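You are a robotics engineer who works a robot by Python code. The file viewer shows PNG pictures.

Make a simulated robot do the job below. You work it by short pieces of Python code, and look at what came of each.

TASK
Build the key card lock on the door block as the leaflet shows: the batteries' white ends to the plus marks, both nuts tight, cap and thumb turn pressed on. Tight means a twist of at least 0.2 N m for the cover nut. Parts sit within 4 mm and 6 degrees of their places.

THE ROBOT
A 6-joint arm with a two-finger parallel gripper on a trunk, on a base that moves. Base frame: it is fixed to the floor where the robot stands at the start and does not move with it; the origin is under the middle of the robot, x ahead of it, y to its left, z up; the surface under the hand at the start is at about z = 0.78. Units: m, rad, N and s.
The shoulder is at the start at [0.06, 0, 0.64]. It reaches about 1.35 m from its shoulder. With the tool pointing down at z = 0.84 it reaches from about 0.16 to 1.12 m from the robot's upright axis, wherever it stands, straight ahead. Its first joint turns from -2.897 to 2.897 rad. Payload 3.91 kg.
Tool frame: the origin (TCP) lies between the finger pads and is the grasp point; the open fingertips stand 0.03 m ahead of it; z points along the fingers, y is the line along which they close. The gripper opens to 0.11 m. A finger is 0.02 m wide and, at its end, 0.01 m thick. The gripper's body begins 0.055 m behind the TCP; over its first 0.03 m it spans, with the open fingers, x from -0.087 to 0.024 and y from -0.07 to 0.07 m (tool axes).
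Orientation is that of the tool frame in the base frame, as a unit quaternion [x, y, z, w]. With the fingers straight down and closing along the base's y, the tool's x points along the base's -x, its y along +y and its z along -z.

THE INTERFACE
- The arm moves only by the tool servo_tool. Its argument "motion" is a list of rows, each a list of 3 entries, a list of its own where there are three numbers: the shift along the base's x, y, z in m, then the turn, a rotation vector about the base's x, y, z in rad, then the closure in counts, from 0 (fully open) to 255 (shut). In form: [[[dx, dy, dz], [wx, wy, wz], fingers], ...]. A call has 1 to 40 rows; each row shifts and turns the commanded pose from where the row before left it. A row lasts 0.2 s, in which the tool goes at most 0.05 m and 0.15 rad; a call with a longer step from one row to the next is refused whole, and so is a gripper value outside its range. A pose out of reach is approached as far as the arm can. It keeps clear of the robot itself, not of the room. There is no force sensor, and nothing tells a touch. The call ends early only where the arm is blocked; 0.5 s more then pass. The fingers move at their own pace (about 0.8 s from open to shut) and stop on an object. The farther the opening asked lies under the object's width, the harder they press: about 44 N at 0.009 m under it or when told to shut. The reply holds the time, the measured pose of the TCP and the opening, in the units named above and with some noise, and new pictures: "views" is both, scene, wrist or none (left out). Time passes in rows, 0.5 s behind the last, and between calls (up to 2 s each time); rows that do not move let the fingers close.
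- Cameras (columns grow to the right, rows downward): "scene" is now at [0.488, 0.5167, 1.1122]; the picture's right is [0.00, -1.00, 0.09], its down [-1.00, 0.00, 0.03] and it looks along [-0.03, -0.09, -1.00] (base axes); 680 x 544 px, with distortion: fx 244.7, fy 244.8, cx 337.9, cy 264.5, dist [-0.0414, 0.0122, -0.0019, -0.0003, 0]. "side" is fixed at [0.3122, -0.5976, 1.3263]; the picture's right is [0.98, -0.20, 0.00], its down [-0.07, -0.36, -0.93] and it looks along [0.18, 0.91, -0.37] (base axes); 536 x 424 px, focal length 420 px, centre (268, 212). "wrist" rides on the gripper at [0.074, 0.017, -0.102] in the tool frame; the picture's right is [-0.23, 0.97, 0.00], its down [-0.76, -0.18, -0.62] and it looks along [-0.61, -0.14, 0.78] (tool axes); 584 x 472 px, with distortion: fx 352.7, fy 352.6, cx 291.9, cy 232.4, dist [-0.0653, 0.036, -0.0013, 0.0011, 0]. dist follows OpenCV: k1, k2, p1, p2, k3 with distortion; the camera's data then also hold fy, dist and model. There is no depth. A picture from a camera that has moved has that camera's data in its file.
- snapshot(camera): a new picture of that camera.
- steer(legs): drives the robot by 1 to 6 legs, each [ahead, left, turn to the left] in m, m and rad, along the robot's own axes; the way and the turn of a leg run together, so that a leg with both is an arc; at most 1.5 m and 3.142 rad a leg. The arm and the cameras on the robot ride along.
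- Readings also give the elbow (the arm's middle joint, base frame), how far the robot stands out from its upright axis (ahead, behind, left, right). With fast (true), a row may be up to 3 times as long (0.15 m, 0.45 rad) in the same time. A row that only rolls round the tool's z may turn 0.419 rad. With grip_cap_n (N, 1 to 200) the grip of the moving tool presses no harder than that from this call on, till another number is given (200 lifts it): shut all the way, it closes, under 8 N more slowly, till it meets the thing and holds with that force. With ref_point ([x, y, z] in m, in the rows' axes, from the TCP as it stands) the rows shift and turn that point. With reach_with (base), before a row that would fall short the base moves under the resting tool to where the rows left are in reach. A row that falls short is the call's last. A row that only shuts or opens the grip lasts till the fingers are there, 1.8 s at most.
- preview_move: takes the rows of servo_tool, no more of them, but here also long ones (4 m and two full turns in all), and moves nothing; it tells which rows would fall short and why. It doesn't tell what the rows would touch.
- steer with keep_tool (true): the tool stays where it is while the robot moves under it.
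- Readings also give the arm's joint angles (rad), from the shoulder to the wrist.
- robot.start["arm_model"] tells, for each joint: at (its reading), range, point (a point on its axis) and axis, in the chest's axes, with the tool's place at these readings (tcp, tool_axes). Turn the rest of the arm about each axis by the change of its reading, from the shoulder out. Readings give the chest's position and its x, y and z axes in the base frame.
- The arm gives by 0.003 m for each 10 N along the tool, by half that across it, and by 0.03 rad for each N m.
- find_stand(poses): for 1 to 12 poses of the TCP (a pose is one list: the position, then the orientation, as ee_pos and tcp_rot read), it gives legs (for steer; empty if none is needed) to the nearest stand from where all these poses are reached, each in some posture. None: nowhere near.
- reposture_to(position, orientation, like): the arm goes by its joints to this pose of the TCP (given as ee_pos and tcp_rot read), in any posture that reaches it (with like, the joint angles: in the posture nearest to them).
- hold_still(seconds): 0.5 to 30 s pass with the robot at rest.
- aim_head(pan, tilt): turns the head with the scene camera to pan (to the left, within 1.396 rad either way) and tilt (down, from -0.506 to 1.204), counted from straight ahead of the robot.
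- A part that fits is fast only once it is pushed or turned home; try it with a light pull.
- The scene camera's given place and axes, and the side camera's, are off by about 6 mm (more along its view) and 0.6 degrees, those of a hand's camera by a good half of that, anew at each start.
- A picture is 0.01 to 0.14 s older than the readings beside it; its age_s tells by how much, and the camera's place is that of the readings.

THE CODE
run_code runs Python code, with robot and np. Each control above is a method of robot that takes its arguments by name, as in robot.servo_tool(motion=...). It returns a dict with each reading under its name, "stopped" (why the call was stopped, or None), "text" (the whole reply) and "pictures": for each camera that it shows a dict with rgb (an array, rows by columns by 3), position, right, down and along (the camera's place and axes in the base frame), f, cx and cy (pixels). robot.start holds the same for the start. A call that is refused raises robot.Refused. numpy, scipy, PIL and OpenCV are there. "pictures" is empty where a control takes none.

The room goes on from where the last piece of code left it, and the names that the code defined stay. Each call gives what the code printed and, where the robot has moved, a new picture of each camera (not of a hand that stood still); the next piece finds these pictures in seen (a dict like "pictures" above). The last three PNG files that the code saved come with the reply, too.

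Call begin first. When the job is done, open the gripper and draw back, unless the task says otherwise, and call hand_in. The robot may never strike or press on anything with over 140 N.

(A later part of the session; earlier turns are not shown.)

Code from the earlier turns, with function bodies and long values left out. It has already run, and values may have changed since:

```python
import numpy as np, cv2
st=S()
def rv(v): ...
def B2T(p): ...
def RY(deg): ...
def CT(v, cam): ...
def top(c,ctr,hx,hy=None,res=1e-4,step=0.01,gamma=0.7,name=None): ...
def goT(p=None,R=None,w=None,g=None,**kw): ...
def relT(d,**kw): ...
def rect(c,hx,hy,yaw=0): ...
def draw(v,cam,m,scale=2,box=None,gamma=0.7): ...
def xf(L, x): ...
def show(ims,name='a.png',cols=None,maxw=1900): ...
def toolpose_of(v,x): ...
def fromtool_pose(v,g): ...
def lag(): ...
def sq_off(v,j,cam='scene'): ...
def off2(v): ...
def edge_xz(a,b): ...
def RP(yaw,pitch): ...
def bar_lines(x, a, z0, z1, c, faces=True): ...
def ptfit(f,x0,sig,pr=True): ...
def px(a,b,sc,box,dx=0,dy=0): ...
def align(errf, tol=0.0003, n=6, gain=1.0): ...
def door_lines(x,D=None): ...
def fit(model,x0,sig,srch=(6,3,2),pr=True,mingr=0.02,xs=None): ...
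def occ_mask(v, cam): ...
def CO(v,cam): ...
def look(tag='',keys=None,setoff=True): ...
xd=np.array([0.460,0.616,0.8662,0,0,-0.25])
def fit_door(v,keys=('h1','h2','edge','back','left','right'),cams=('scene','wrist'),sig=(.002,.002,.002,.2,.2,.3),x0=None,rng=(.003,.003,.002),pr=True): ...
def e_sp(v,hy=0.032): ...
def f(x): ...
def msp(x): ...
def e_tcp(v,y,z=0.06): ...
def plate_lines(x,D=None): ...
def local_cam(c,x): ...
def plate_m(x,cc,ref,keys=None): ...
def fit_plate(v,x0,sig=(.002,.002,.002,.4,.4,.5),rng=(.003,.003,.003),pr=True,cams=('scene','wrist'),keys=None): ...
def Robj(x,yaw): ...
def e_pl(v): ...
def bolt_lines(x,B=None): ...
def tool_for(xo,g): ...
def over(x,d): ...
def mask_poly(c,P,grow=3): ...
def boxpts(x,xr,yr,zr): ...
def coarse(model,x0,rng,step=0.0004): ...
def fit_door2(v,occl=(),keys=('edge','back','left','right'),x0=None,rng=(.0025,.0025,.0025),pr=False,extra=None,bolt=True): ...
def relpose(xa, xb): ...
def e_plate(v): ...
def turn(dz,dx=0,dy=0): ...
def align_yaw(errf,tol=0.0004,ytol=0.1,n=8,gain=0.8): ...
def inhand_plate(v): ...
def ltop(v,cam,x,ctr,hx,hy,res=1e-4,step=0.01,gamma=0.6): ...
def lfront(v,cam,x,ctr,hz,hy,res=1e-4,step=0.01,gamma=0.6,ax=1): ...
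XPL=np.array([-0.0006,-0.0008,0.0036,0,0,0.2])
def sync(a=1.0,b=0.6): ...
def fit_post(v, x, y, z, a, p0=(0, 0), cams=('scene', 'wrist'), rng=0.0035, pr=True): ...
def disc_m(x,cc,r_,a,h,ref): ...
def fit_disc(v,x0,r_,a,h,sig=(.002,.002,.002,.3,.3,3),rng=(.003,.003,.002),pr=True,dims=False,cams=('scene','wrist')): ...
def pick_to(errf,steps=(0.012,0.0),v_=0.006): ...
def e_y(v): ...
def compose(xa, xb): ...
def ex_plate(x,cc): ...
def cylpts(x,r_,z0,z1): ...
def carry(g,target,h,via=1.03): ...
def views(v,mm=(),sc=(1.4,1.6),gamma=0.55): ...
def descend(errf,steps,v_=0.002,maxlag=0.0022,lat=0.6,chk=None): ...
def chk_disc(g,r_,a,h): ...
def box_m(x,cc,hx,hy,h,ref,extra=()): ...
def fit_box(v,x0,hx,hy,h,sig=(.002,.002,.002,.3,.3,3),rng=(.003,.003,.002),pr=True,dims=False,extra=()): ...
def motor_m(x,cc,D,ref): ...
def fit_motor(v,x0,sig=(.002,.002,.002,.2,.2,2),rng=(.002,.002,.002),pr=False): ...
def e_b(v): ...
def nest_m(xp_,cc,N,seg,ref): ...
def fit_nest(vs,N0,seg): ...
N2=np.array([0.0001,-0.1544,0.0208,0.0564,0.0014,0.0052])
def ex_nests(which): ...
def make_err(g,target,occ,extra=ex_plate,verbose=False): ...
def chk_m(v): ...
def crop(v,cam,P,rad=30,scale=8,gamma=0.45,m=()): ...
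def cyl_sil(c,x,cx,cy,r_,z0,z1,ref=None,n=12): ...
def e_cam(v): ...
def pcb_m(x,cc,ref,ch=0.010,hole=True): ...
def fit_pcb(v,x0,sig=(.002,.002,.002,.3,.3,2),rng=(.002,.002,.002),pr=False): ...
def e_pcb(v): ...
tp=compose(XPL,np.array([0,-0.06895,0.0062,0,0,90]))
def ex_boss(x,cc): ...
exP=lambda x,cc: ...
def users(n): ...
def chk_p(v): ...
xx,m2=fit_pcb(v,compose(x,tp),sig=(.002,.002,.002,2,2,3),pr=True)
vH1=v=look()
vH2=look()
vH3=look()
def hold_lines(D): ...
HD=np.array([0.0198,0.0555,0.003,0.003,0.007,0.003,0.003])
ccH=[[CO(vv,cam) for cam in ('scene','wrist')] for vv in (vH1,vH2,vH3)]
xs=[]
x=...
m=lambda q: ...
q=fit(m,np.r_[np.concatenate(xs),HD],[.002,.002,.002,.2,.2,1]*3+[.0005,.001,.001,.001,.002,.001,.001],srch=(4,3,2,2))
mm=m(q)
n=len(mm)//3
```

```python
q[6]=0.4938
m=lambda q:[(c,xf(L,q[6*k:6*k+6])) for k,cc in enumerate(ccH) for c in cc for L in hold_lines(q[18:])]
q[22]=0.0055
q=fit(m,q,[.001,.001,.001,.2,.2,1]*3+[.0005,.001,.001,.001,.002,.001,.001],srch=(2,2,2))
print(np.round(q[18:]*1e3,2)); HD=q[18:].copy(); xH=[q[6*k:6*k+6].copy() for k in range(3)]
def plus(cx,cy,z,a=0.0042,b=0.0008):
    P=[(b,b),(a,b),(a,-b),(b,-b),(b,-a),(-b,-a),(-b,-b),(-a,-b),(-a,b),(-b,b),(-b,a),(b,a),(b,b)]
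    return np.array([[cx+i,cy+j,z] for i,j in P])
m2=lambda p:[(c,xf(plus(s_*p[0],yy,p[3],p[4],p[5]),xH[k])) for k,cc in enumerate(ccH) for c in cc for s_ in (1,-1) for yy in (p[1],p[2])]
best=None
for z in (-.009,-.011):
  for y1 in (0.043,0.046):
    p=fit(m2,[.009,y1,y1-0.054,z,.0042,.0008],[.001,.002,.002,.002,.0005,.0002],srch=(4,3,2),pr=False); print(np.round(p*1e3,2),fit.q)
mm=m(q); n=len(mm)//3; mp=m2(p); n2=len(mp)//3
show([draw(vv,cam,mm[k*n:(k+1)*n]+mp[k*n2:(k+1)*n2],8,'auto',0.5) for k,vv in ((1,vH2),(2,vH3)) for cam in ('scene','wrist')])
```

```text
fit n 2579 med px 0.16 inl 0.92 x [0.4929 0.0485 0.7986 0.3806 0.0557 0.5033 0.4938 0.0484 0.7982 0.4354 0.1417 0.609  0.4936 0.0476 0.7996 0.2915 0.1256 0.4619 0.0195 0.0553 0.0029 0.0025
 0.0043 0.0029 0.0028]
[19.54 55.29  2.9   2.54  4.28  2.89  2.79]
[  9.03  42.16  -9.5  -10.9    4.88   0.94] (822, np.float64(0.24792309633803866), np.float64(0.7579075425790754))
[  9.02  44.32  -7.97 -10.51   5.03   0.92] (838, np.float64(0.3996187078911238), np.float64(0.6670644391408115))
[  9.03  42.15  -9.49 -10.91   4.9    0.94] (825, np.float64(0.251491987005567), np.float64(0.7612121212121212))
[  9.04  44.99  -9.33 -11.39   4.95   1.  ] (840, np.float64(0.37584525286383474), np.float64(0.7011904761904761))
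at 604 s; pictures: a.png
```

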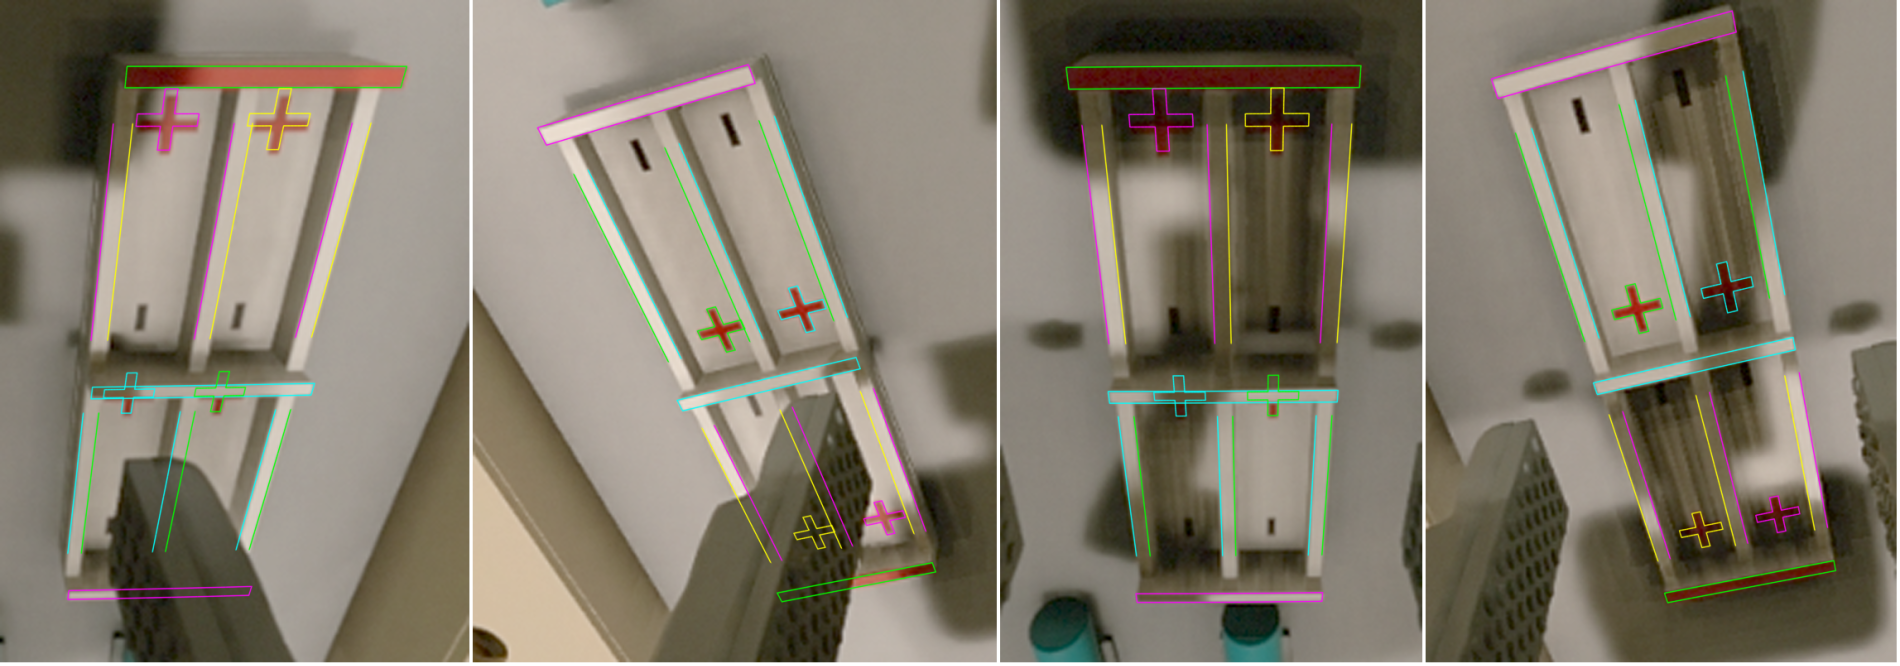

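```python
def hold_m(x,cc,plusm=True):
    Ls=hold_lines(HD)
    return [(c,xf(L,x)) for c in cc for L in Ls]
def fit_hold(v,x0,sig=(.002,.002,.002,.3,.3,1),rng=(.002,.002,.002),pr=False,occl=()):
    cc=[CO(v,cam) for cam in ('scene','wrist')]
    for c in cc:
        for P in occl: mask_poly(c,P)
    m=lambda x:hold_m(x,cc)
    x=coarse(m,x0,rng,0.0005); x=fit(m,x,sig,srch=(3,2,2),pr=pr); return x,m(x)
st.xh=xH[2].copy()
def e_hold(v):
    x,mm=fit_hold(v,np.r_[st.xh[:3],0,0,0.5],pr=True); st.xh=x; v['mm']=mm
    return x[:3]+[0,0,0.0293-0.0095]-B2T(v['p'])
goT(R=RY(90.5),w=0.048,wait=2,q=True)
v,e=pick_to(e_hold,steps=(0.014,0.0))
if max(abs(e[:2]))>0.0008: relT([e[0]*.7,e[1]*.7,0],wait=1,q=True); v=look(); print(e_hold(v)*1e3)
goT(g=255,wait=5,grip_cap_n=25)
relT([0,0,0.015],v=0.005,wait=1,q=True)
relT([0,0,0.045],v=0.015,wait=2)
v=look(); x0=np.r_[B2T(v['p'])-[0,0,0.0198],0,0,0.5]
x,mm=fit_hold(v,x0,sig=(.002,.002,.002,1,1,2),pr=True); gh=toolpose_of(v,x); print(gh)
show([draw(v,'scene',mm,8,'auto',0.5),draw(v,'wrist',mm,8,'auto',0.5)])
```

```text
fit n 928 med px 0.17 inl 0.91 x [0.4941 0.0476 0.7996 0.262  0.0602 0.514 ]
   err [  1.1  -2.4 -32.6]
fit n 932 med px 0.18 inl 0.89 x [ 0.494   0.0471  0.7991  0.3585 -0.0529  0.517 ]
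   err [ -0.1  -0.5 -14.5]
fit n 869 med px 0.19 inl 0.82 x [0.4941 0.0474 0.7993 0.3239 0.0582 0.5306]
   err [0.1 0.3 0.2]
t 609.5 cmd [494.   47.1 818.9] meas [493.8  47.3 818.3] deg [-0.07  0.09  0.  ] w 0.0383
t 611.7 cmd [494.   47.1 878.9] meas [493.7  45.8 878.4] deg [-0.07  0.09  0.  ] w 0.0383
fit n 794 med px 0.19 inl 0.87 x [0.494  0.0473 0.8593 0.257  0.1917 0.5261]
(array([-0.0002, -0.0001,  0.0196]), array([[-0.0004, -1.    ,  0.0058],
       [-1.    ,  0.0004, -0.0018],
       [ 0.0018, -0.0058, -1.    ]]))
at 612 s; pictures: scene, wrist, side, a.png
```

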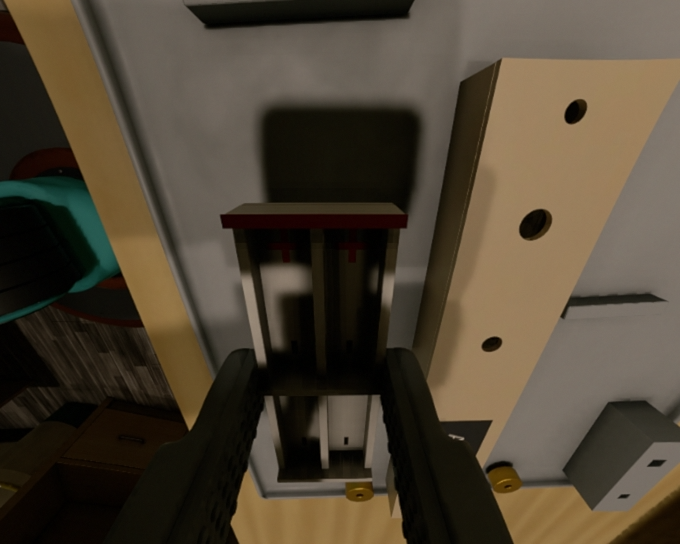

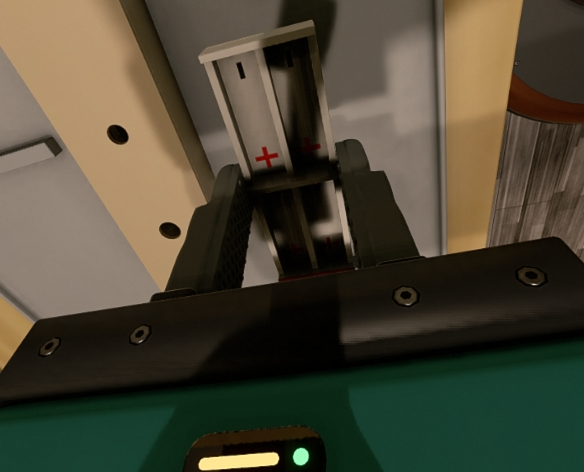

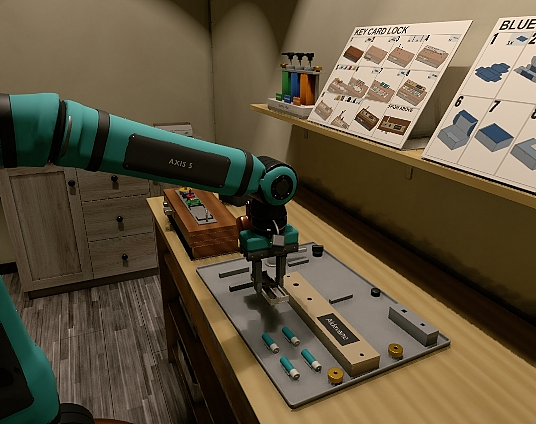

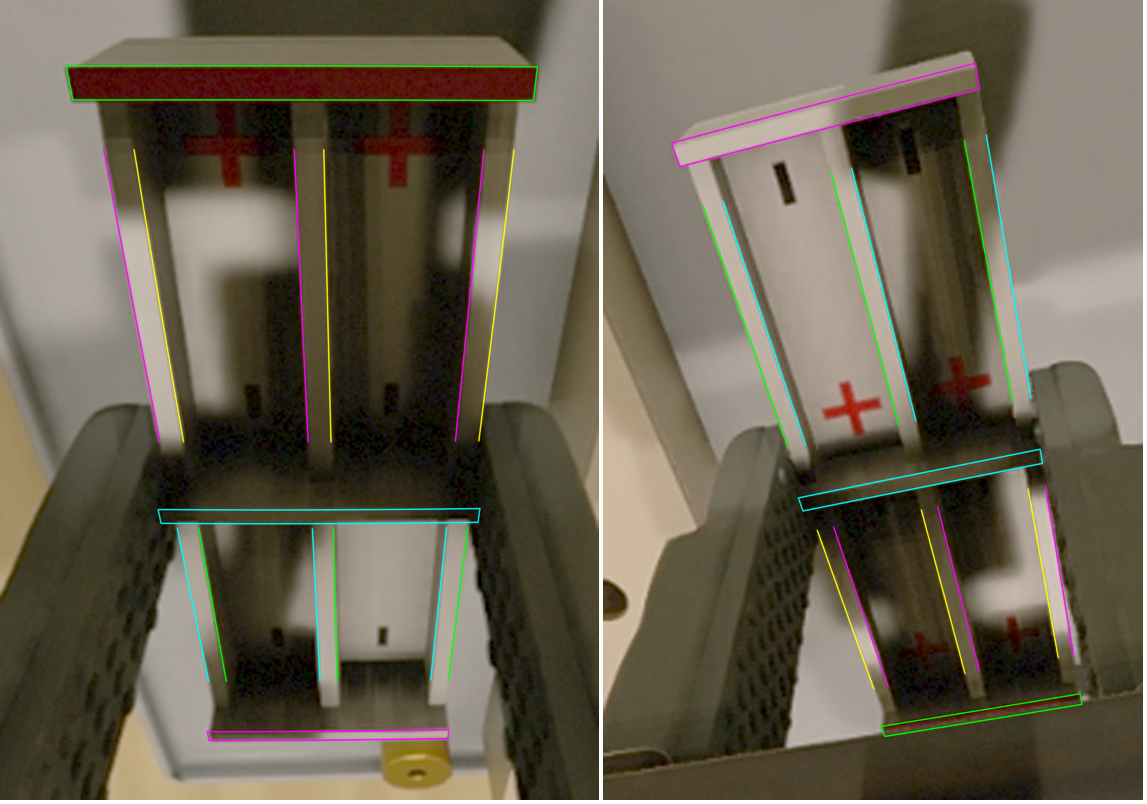

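```python
goT([0.493,0.10,1.0],v=0.03,wait=0,q=True)
goT([0.50,0.18,1.03],RY(0),v=0.035,ws=0.12,wait=0,q=True)
th=compose(XPL,np.array([0.0001,-0.1544,0.0134,0,0,180]))
carry(gh,th,0.030)
eh=make_err(gh,th,lambda xo:[boxpts(xo,(-.0196,.0196),(-.0555,.0555),(0,-.013))],extra=ex_nests([2]),verbose=True)
v=look(); e=eh(v); print(np.round(e*1e3,2))
x,m2=fit_hold(v,v['xo'],pr=True); print(np.round(relpose(x,v['xo'])*[1e3,1e3,1e3,1,1,1],2))
views(v,m2)
```

```text
t 625.1 cmd [459.5 460.9 932.8] meas [460.3 459.5 932.8] deg [ 0.06 -0.22  0.16] w 0.0383
   rot [-0.21  0.15  0.22] q [499.     0.17   0.85]
[  0.33   3.16 -28.13]
fit n 806 med px 0.24 inl 0.92 x [   0.4594    0.4606    0.9133    0.5039    0.334  -179.8767]
[ 0.    0.19  0.11 -0.15  0.1   0.01]
at 625 s; pictures: scene, wrist, side, a.png
```

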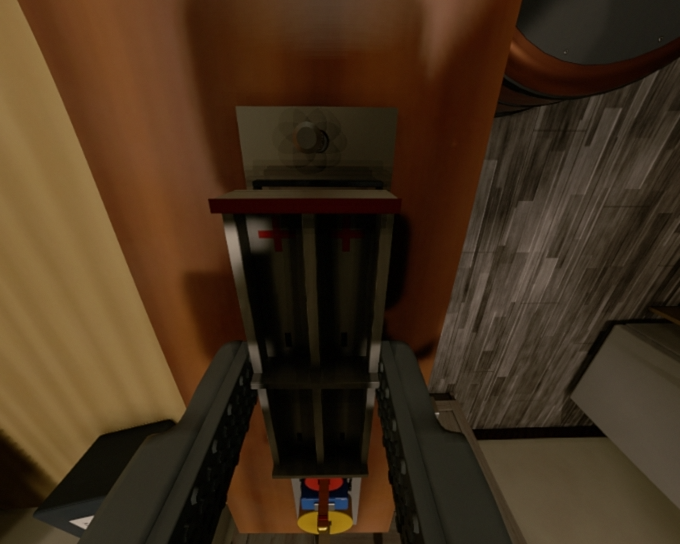

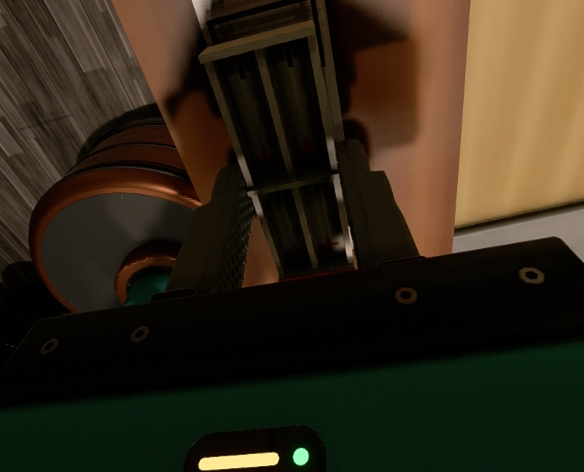

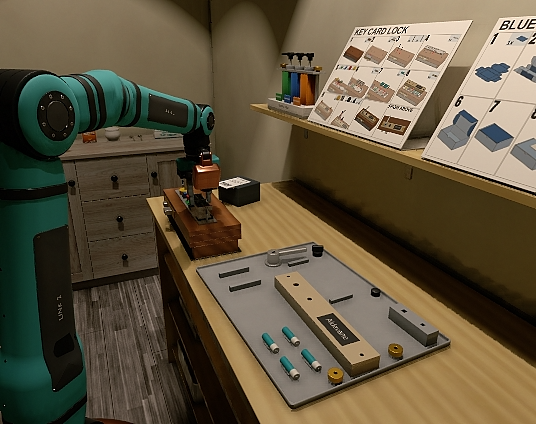

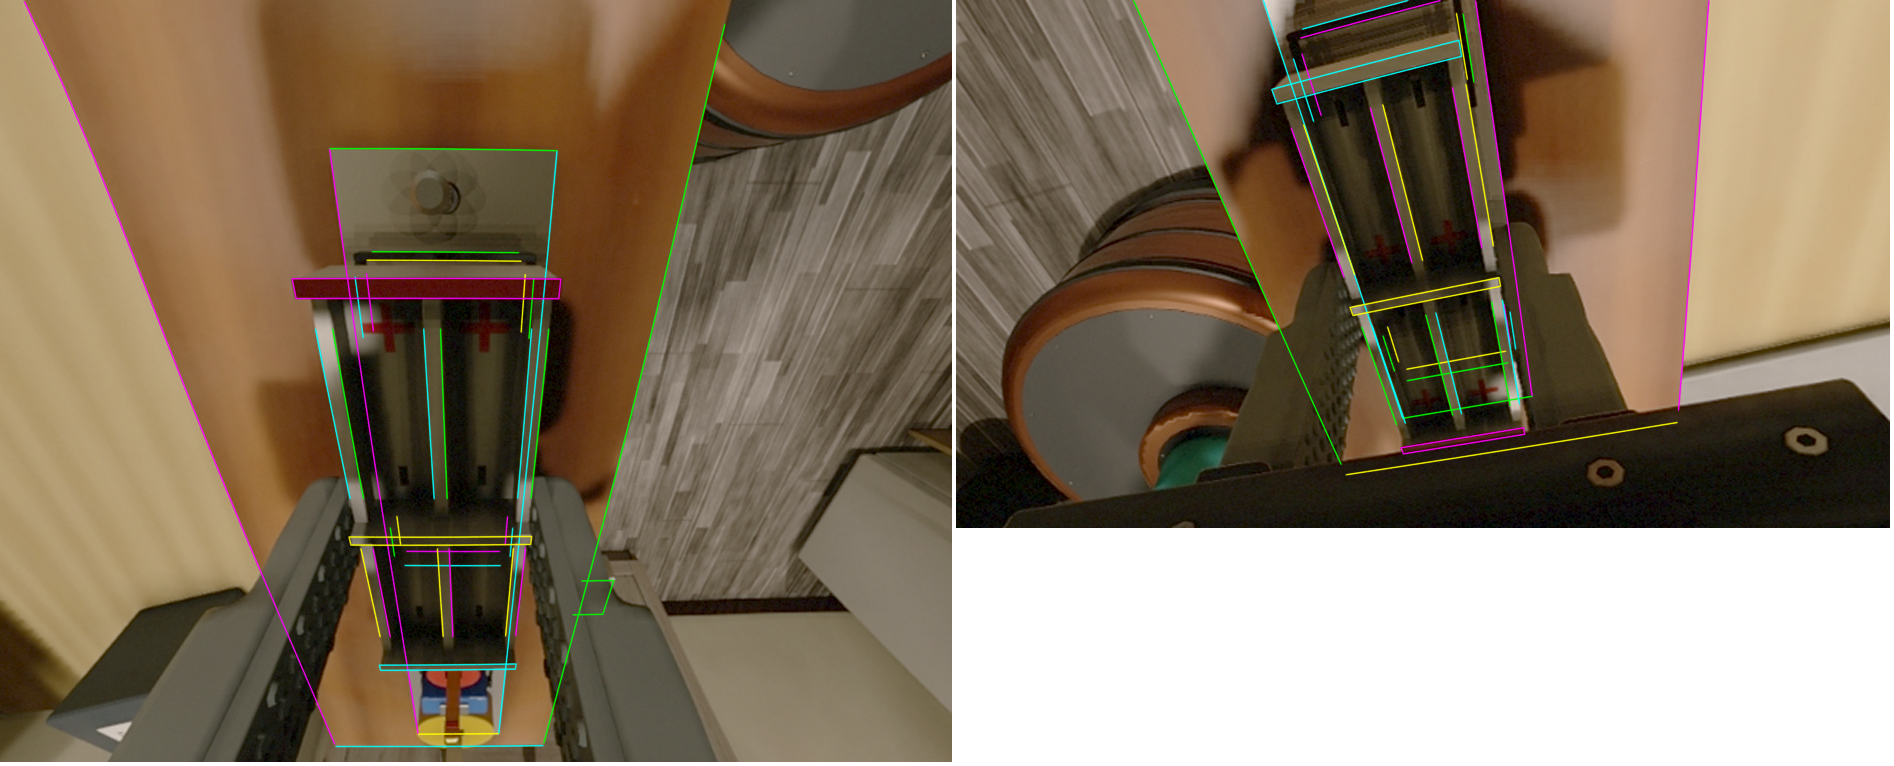

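```python
eh=make_err(gh,th,lambda xo:[boxpts(xo,(-.0196,.0196),(-.0555,.0555),(0,-.013))],extra=ex_nests([2]))
v,e,ok=align(eh,tol=0.0008,gain=0.7)
v,e,ok=descend(eh,[0.010,0.009])
v,e,ok=align(eh,tol=0.00045,gain=0.6); print(v['rel'][3:],v['fq'])
def chk_h(v):
    x0=fromtool_pose(v,gh); x,mm=fit_hold(v,x0,sig=(.001,.001,.002,3,3,3),rng=(0,0,.002)); q=relpose(x,x0); v['mh']=mm
    print('   in hand',np.round(q[:3]*1e3,1),np.round(q[3:],1))
    return not(abs(q[2])>0.0012 or max(abs(q[3:5]))>1.5)
if ok: v,e,ok=descend(eh,[0.003,0.002,0.002,None],chk=chk_h,lat=0.4)
views(v,v.get('mh',[]))
```

```text
err mm [  0.3    3.16 -28.18]
   err mm [  0.21   0.35 -28.81]
   down 10.0: err mm [  0.06   0.51 -17.91] lag -0.8 w 0.0383
   down 9.0: err mm [-0.51 -0.53 -8.82] lag -0.5 w 0.0383
   err mm [-0.47 -0.55 -8.85]
   err mm [ 0.5  -0.24 -8.37]
   err mm [ 0.41  0.1  -8.92]
[-0.1354  0.1677  0.2018] (428, np.float64(0.19923912459517423), np.float64(0.8387850467289719))
   down 3.0: err mm [-0.7  -0.26 -5.51] lag -0.4 w 0.0383
   in hand [0.  0.2 0.1] [-0.2  0.3  0. ]
   down 2.0: err mm [-0.43  0.31 -3.7 ] lag 0.0 w 0.0383
   in hand [0.  0.2 0.1] [-0.2  0.2  0. ]
   down 2.0: err mm [ 0.48  0.39 -1.32] lag -0.4 w 0.0383
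   in hand [0.  0.2 0.1] [-0.2  0.1  0. ]
   down 1.6: err mm [ 0.42  0.04 -0.86] lag 1.0 w 0.0383
   in hand [0.  0.2 0.1] [-0.2  0.2  0. ]
at 638 s; pictures: scene, wrist, side, a.png
```

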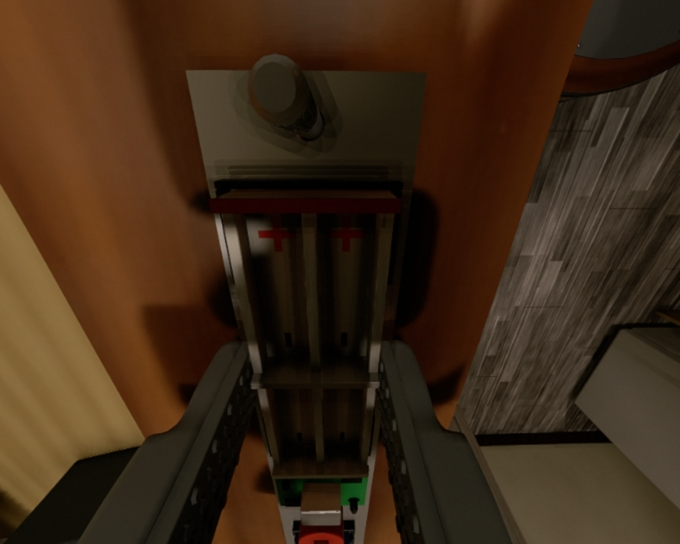

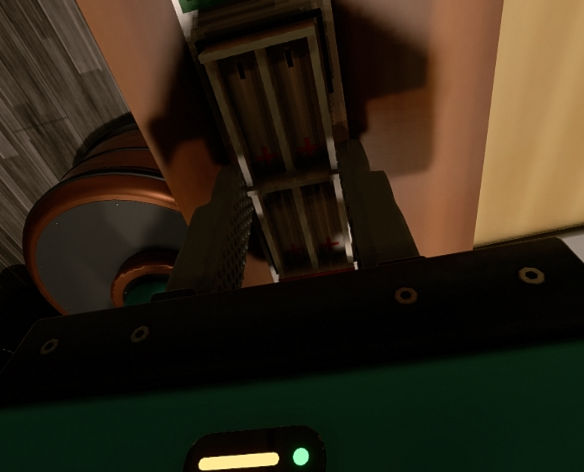

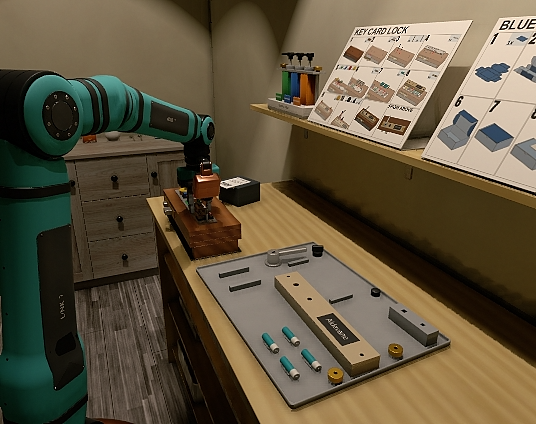

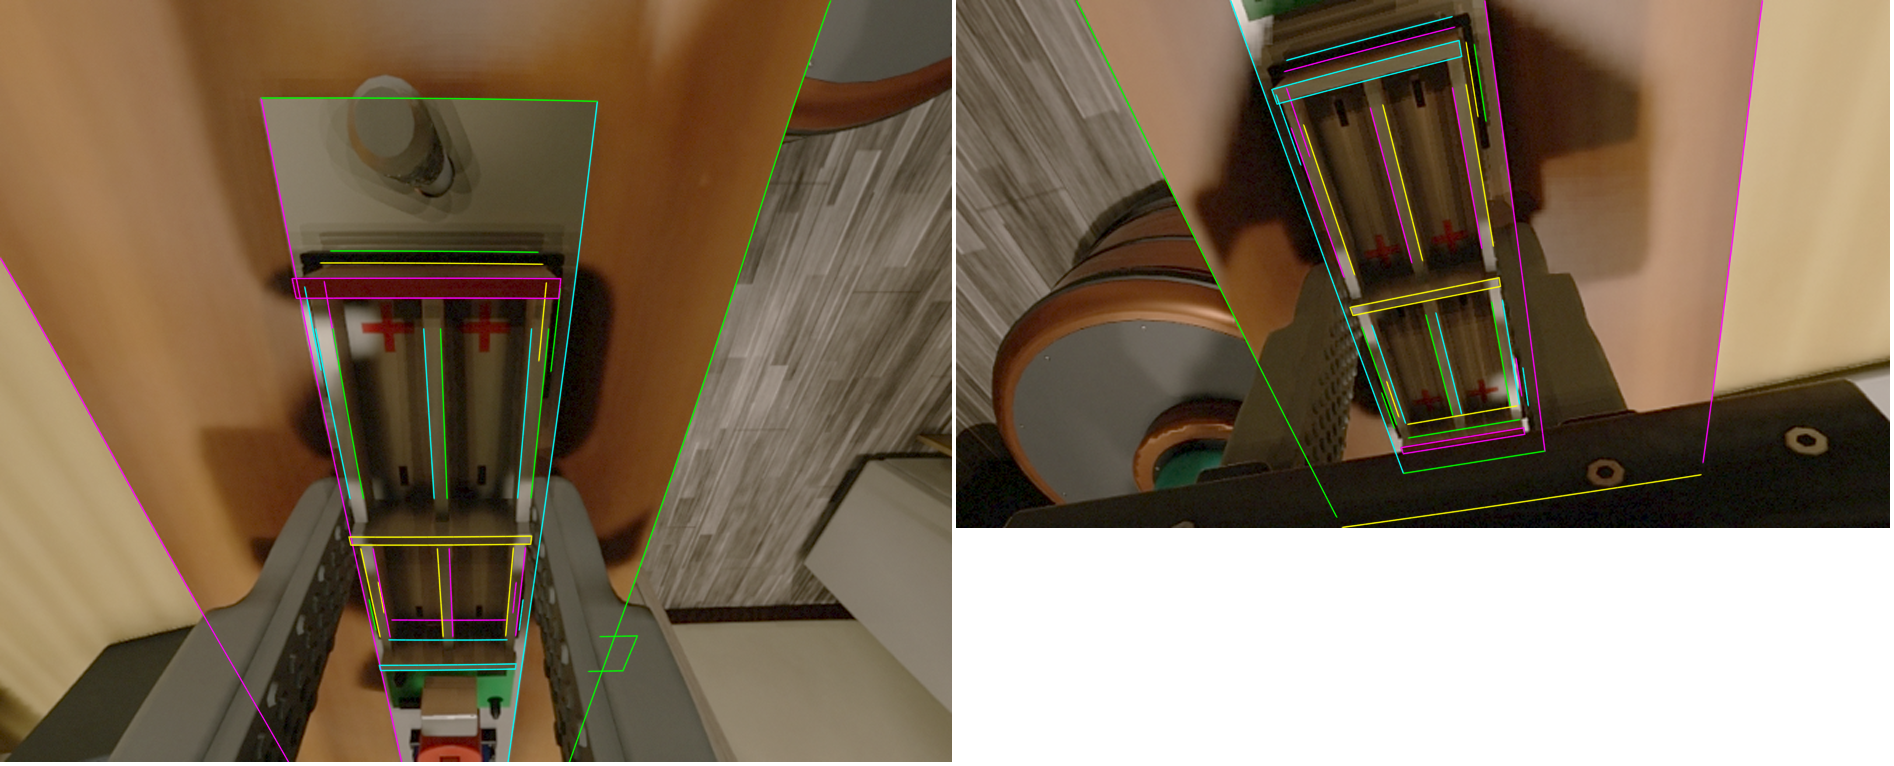

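```python
goT(w=0.048,wait=3)
relT([0,0,0.035],v=0.007,wait=2)
v=look(); x,mm=fit_door2(v,[boxpts(compose(st.xd,th),(-.0196,.0196),(-.0555,.0555),(0,-.013))],extra=ex_nests([2]),x0=st.xd,rng=(.003,.003,.004)); v['xd']=x; v['mm']=mm
xx,m2=fit_hold(v,compose(x,th),sig=(.002,.002,.002,1,1,2),pr=True); print(np.round(relpose(xx,compose(x,th))*[1e3,1e3,1e3,1,1,1],2)); XH=relpose(xx,x); print(XH)
vv=v
relT([0,-0.01,0.06],v=0.02,wait=0,q=True)
goT([0.48,0.2,1.0],v=0.035,wait=0,q=True,w=0.03)
goT([0.48,-0.05,0.90],RY(-90),v=0.035,wait=1,q=True); sync()
goT([0.48,-0.06,0.865],v=0.02,wait=2)
v=look()
show([top(CT(v,'scene'),[0.48,-0.09,0.796],0.05,0.08,res=2e-4,gamma=0.5),top(CT(v,'wrist'),[0.48,-0.09,0.796],0.05,0.08,res=2e-4,gamma=0.5)])
```

```text
t 638.8 cmd [459.8 463.4 905.2] meas [460.  463.4 905.1] deg [0.26 0.08 0.17] w 0.048
t 640.3 cmd [459.8 463.4 940.2] meas [459.9 463.2 939.5] deg [0.26 0.08 0.17] w 0.048
fit n 939 med px 0.21 inl 0.94 x [  0.4593   0.463    0.8864  -0.0069   0.0552 180.1658]
[0.42 0.17 0.78 0.16 0.14 0.25]
[  -0.0004   -0.1554    0.0178    0.227    -0.2427 -179.5458]
t 648.4 cmd [480. -60. 865.] meas [479.2 -60.1 863. ] deg [0.29 0.12 0.04] w 0.0303
at 649 s; pictures: scene, wrist, side, a.png
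```

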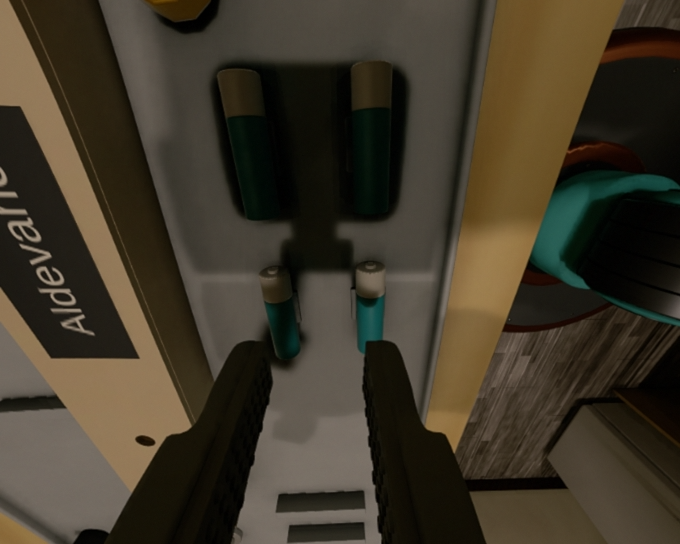

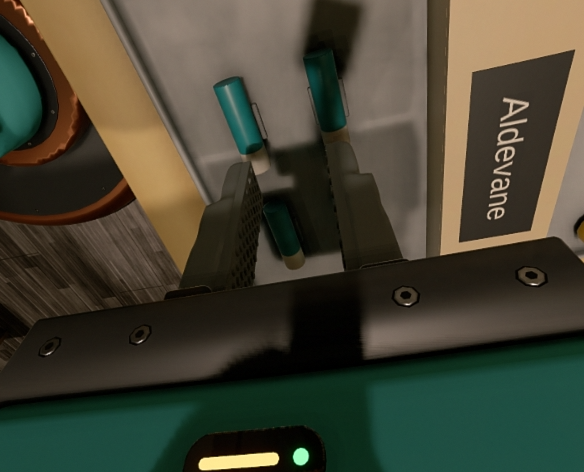

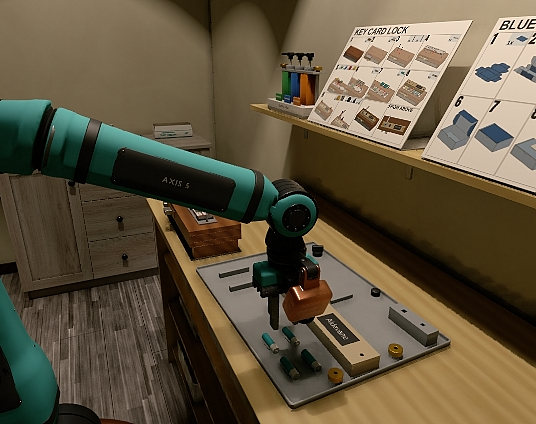

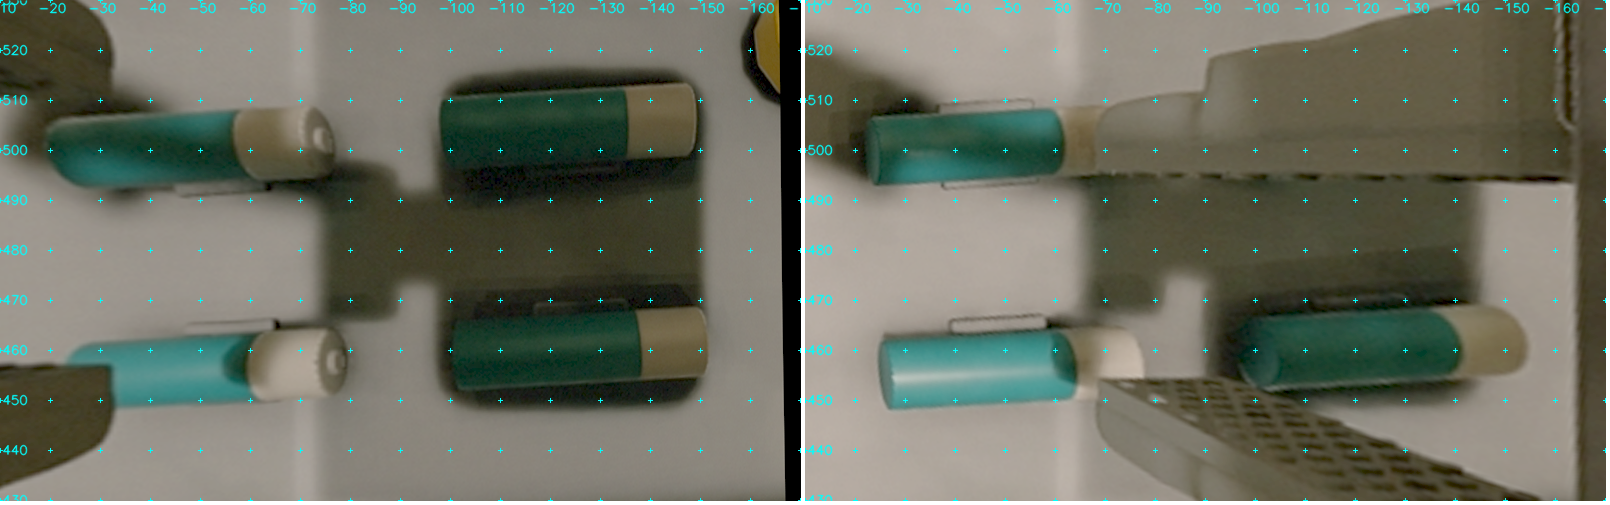

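```python
def bat_m(x,cc,ref,D=None):
    r_,Lh,yb=BT if D is None else D; out=[]
    for c in cc:
        C=local_cam(c,ref); th=np.arctan2(C[2],C[0]); d=np.hypot(C[0],C[2]); al=np.arccos(r_/d)
        arc=lambda y,a0,a1,n,rr=r_:np.c_[rr*np.cos(th+np.linspace(a0,a1,n)),np.full(n,y),rr*np.sin(th+np.linspace(a0,a1,n))]
        for s_ in (1,-1):
            t=th+s_*al
            for y0,y1 in ((-Lh+0.001,-0.008),(-0.008,0.008),(0.008,Lh-0.001)):
                out.append((c,xf([[r_*np.cos(t),y0,r_*np.sin(t)],[r_*np.cos(t),y1,r_*np.sin(t)]],x)))
            if C[1]*s_>Lh: out.append((c,xf(arc(s_*Lh,np.pi-1.3,np.pi+1.3,12,r_-0.0002),x)))
            else: out.append((c,xf(arc(s_*Lh,-1.2,1.2,12,r_-0.0002),x)))
        out.append((c,xf(arc(yb,-1.2,1.2,12),x)))
    return out
BT=np.array([0.007,0.025,-0.0125])
def fit_bat(v,x0,sig=(.002,.002,.002,.3,.01,2),rng=(.002,.002,.002),pr=False,dims=False,occl=()):
    cc=[CO(v,cam) for cam in ('scene','wrist')]
    for c in cc:
        for P in occl: mask_poly(c,P)
    m=lambda x:bat_m(x[:6],cc,x0,x[6:] if dims else None)
    x=coarse(m,np.r_[x0,BT if dims else []],rng,0.0005); x=fit(m,x,list(sig)+([.0005,.001,.001] if dims else []),srch=(3,2,2),pr=pr); return x,m(x)
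goT([0.5005,-0.048,0.848],RY(-87),v=0.02,wait=2,w=0.024)
v=look(); x,mm=fit_bat(v,np.array([0.5005,-0.048,0.793,0,0,3]),rng=(.003,.003,.002),pr=True,dims=True)
show([draw(v,'scene',mm,8,'auto',0.5),draw(v,'wrist',mm,8,'auto',0.5)])
```

```text
t 650.0 cmd [500.5 -48.  848. ] meas [499.5 -47.5 847.4] deg [-0.16  0.01 -0.14] w 0.0243
fit n 395 med px 0.25 inl 0.96 x [ 0.5011 -0.0488  0.793  -0.1884 -0.      3.0818  0.007   0.0244 -0.0116]
at 650 s; pictures: scene, wrist, side, a.png
```

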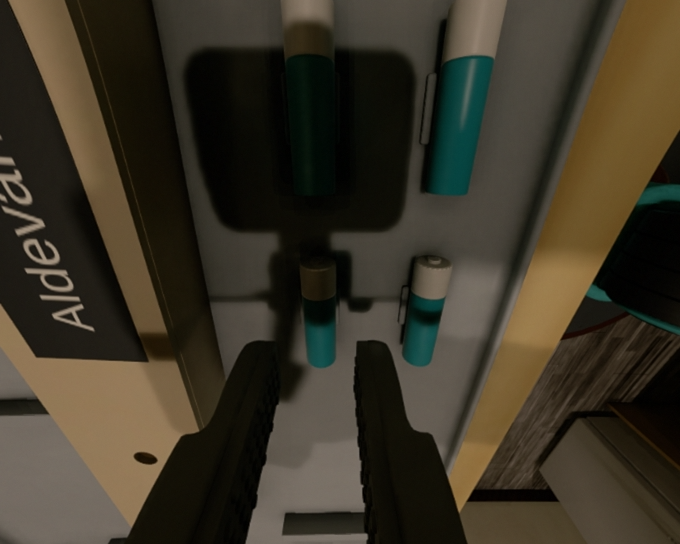

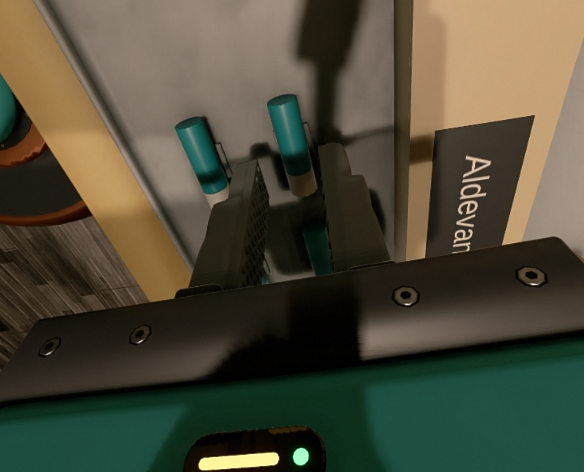

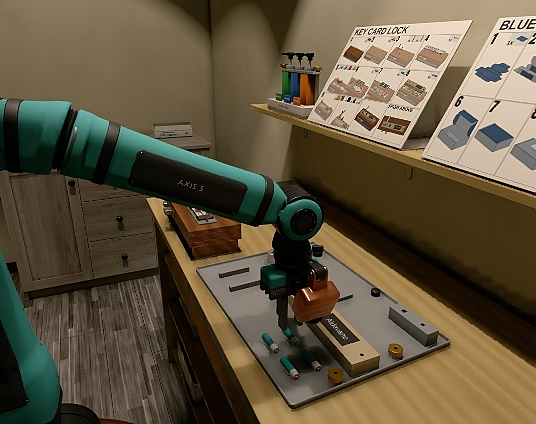

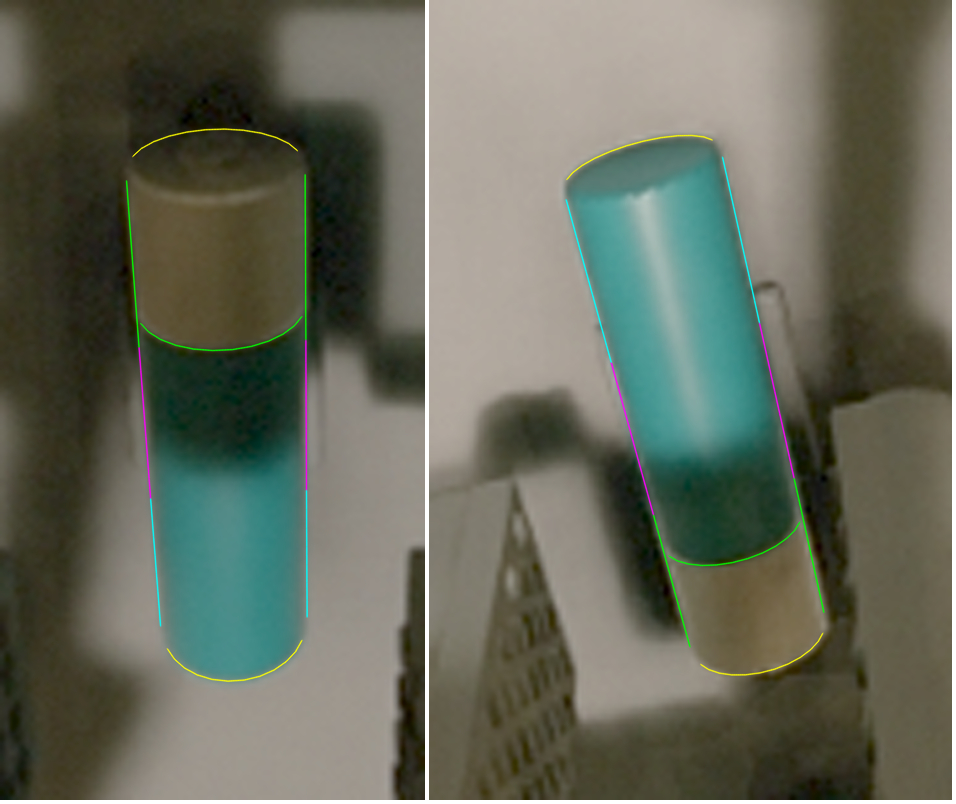

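```python
BT=np.array([0.007,0.0244,-0.0116])
def pick_bat(p0):
    st.xb=np.r_[p0,0.793,0,0,3.1]
    def ef(v):
        x,mm=fit_bat(v,np.r_[st.xb[:3],0,0,3.1],rng=(.003,.003,.002)); st.xb=x; v['mm']=mm
        if fit.q[2]<0.8: print('   q',fit.q)
        return x[:3]+[0,0,0.0293-0.002]-B2T(v['p'])
    v,e=pick_to(ef,steps=(0.012,0.0)); print('   yaw',st.xb[5])
    if max(abs(e))>0.0007: relT(e*0.7,wait=1,q=True); v=look(); e=ef(v); print('  ',np.round(e*1e3,1))
    goT(g=255,wait=5,grip_cap_n=15)
    relT([0,0,0.012],v=0.004,wait=1,q=True)
    relT([0,0,0.04],v=0.015,wait=2)
    v=look(); x0=np.r_[B2T(v['p'])-[0,0,0.0273],0,0,3.1]
    x,mm=fit_bat(v,x0,sig=(.002,.002,.002,1.5,.01,2),pr=True); g=toolpose_of(v,x); print(np.round(g[0]*1e3,2))
    v['mm']=mm; return v,g
v,g1=pick_bat([0.5011,-0.0488])
show([draw(v,'scene',v['mm'],8,'auto',0.5),draw(v,'wrist',v['mm'],8,'auto',0.5)])
```

```text
err [  0.6  -0.8 -27.7]
   err [  0.1   0.7 -12.2]
   q (394, np.float64(0.32474646708023347), np.float64(0.7639593908629442))
   err [-0.4 -0.3 -0. ]
   yaw 3.005111530562614
t 655.6 cmd [501.2 -48.1 820.1] meas [499.6 -47.8 819.6] deg [-0.09 -0.07 -0.05] w 0.0129
t 657.7 cmd [501.2 -48.1 872.1] meas [499.6 -47.7 871.5] deg [-0.16  0.01 -0.05] w 0.0129
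fit n 149 med px 0.12 inl 0.95 x [ 0.5012 -0.0483  0.8447 -0.0946  0.      3.0404]
[-0.02 -0.03 27.35]
at 658 s; pictures: scene, wrist, side, a.png
```

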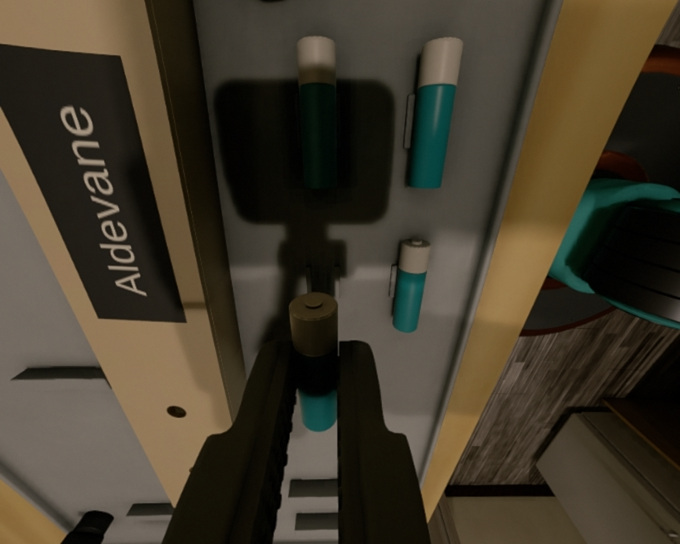

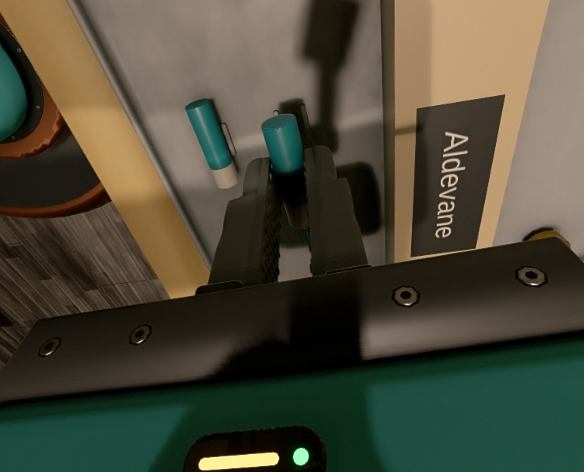

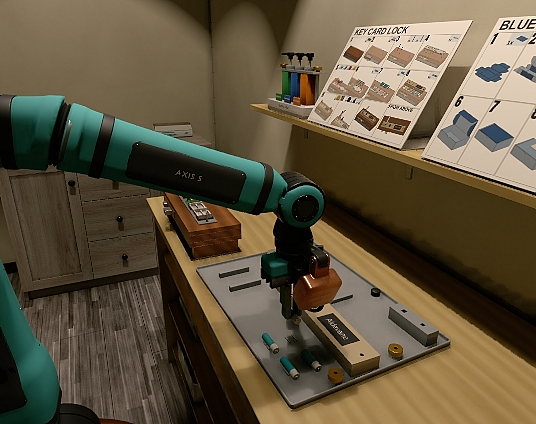

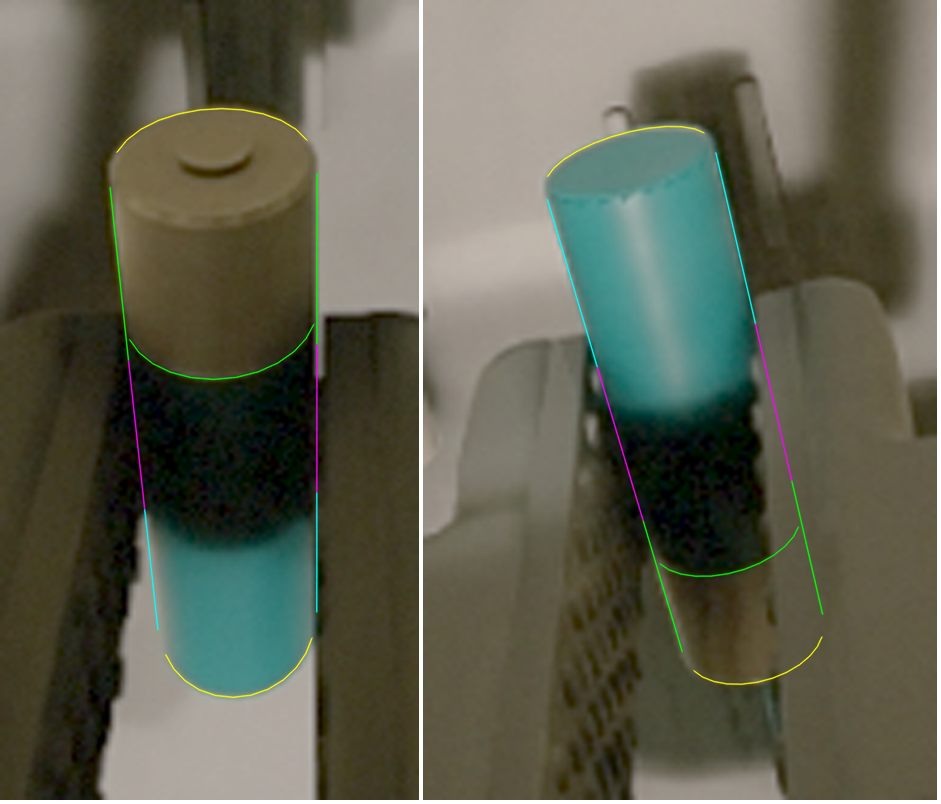

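```python
XHf=np.array([-0.0004,-0.1554,0.0178,0,0,0.4]); placed=[]
def bay(sx,sy): return np.array([sx*0.00903,sy*0.02695+0.0006,-0.004,0,0,0])
def batpts(x): 
    a=np.linspace(0,2*np.pi,16); return xf(np.vstack([np.c_[.0072*np.cos(a),np.full(16,y),.0072*np.sin(a)] for y in (-.0256,.0245)]),x)
def make_eb(g,b,roll=0):
    def f(v):
        xo=fromtool_pose(v,g); oc=[batpts(xo)]; xh0=compose(st.xd,XHf)
        x,mm=fit_door2(v,oc+[boxpts(xh0,(-.021,.021),(-.057,.057),(0.003,-.013))],extra=ex_nests([2]),x0=st.xd,rng=(.003,.003,.004)); st.xd=np.r_[x[:3],xd[3:]]; v['xd']=x; q1=fit.q
        xh0=compose(x,XHf); xh,m2=fit_hold(v,xh0,sig=(.0007,.0007,.0005,.1,.1,.4),rng=(.0005,.0005,0),occl=oc+[batpts(compose(xh0,p)) for p in placed])
        d=relpose(xh,xh0); v['mm']=mm+m2; v['xh']=xh; v['xo']=xo
        if max(abs(d[:3]))>0.0005 or fit.q[2]<0.7 or q1[2]<0.7: print('   holder',np.round(d[:3]*1e3,1),np.round(d[3:],1),np.round(fit.q,2),np.round(q1,2))
        xt=compose(xh,b); ax=rv(np.radians(xt[3:])).T@rv(np.radians(xo[3:]))[:,1]; v['rel']=np.r_[relpose(xo,xt)[:3],np.degrees(ax[2]),0,-np.degrees(ax[0])]
        return xt[:3]-xo[:3]
    return f
b=bay(1,1); carry(g1,compose(XHf,b),0.030)
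eb=make_eb(g1,b)
v,e,ok=align(eb,tol=0.0008,gain=0.7)
v,e,ok=descend(eb,[0.008,0.006])
v,e,ok=align(eb,tol=0.00035,gain=0.6); print(v['rel'][3:])
views(v)
```

```text
t 666.5 cmd [467.9 488.3 937.4] meas [468.5 489.7 938.5] deg [-0.13 -0.33  0.12] w 0.0129
   err mm [ -0.11   1.5  -28.85]
   holder [-0.1  0.6 -0.1] [-0.2 -0.   0.1] [433.     0.28   0.76] [465.     0.17   0.83]
   err mm [ -0.23  -2.15 -28.4 ]
   err mm [  0.67   2.13 -27.7 ]
   holder [-0.   0.7  0.1] [-0.1 -0.   0. ] [428.     0.31   0.78] [464.     0.21   0.84]
   err mm [ -0.54  -2.67 -28.35]
   err mm [  0.19   1.85 -28.44]
   holder [-0.1  0.7  0.1] [-0.1 -0.   0. ] [432.     0.26   0.81] [505.     0.18   0.86]
   err mm [  0.18  -2.69 -27.77]
   down 8.0: err mm [ -0.23   0.65 -20.62] lag 0.7 w 0.0129
   down 6.0: err mm [  0.54  -2.16 -14.31] lag 0.0 w 0.0129
   err mm [  0.51   0.47 -14.38]
   err mm [  0.47  -0.19 -14.78]
   err mm [ -0.7    0.09 -14.36]
   err mm [  0.01  -2.78 -14.  ]
   err mm [ -0.19   1.17 -14.71]
   err mm [ -0.2   -2.17 -14.04]
[-0.165   0.      0.0629]
at 680 s; pictures: scene, wrist, side, a.png
```

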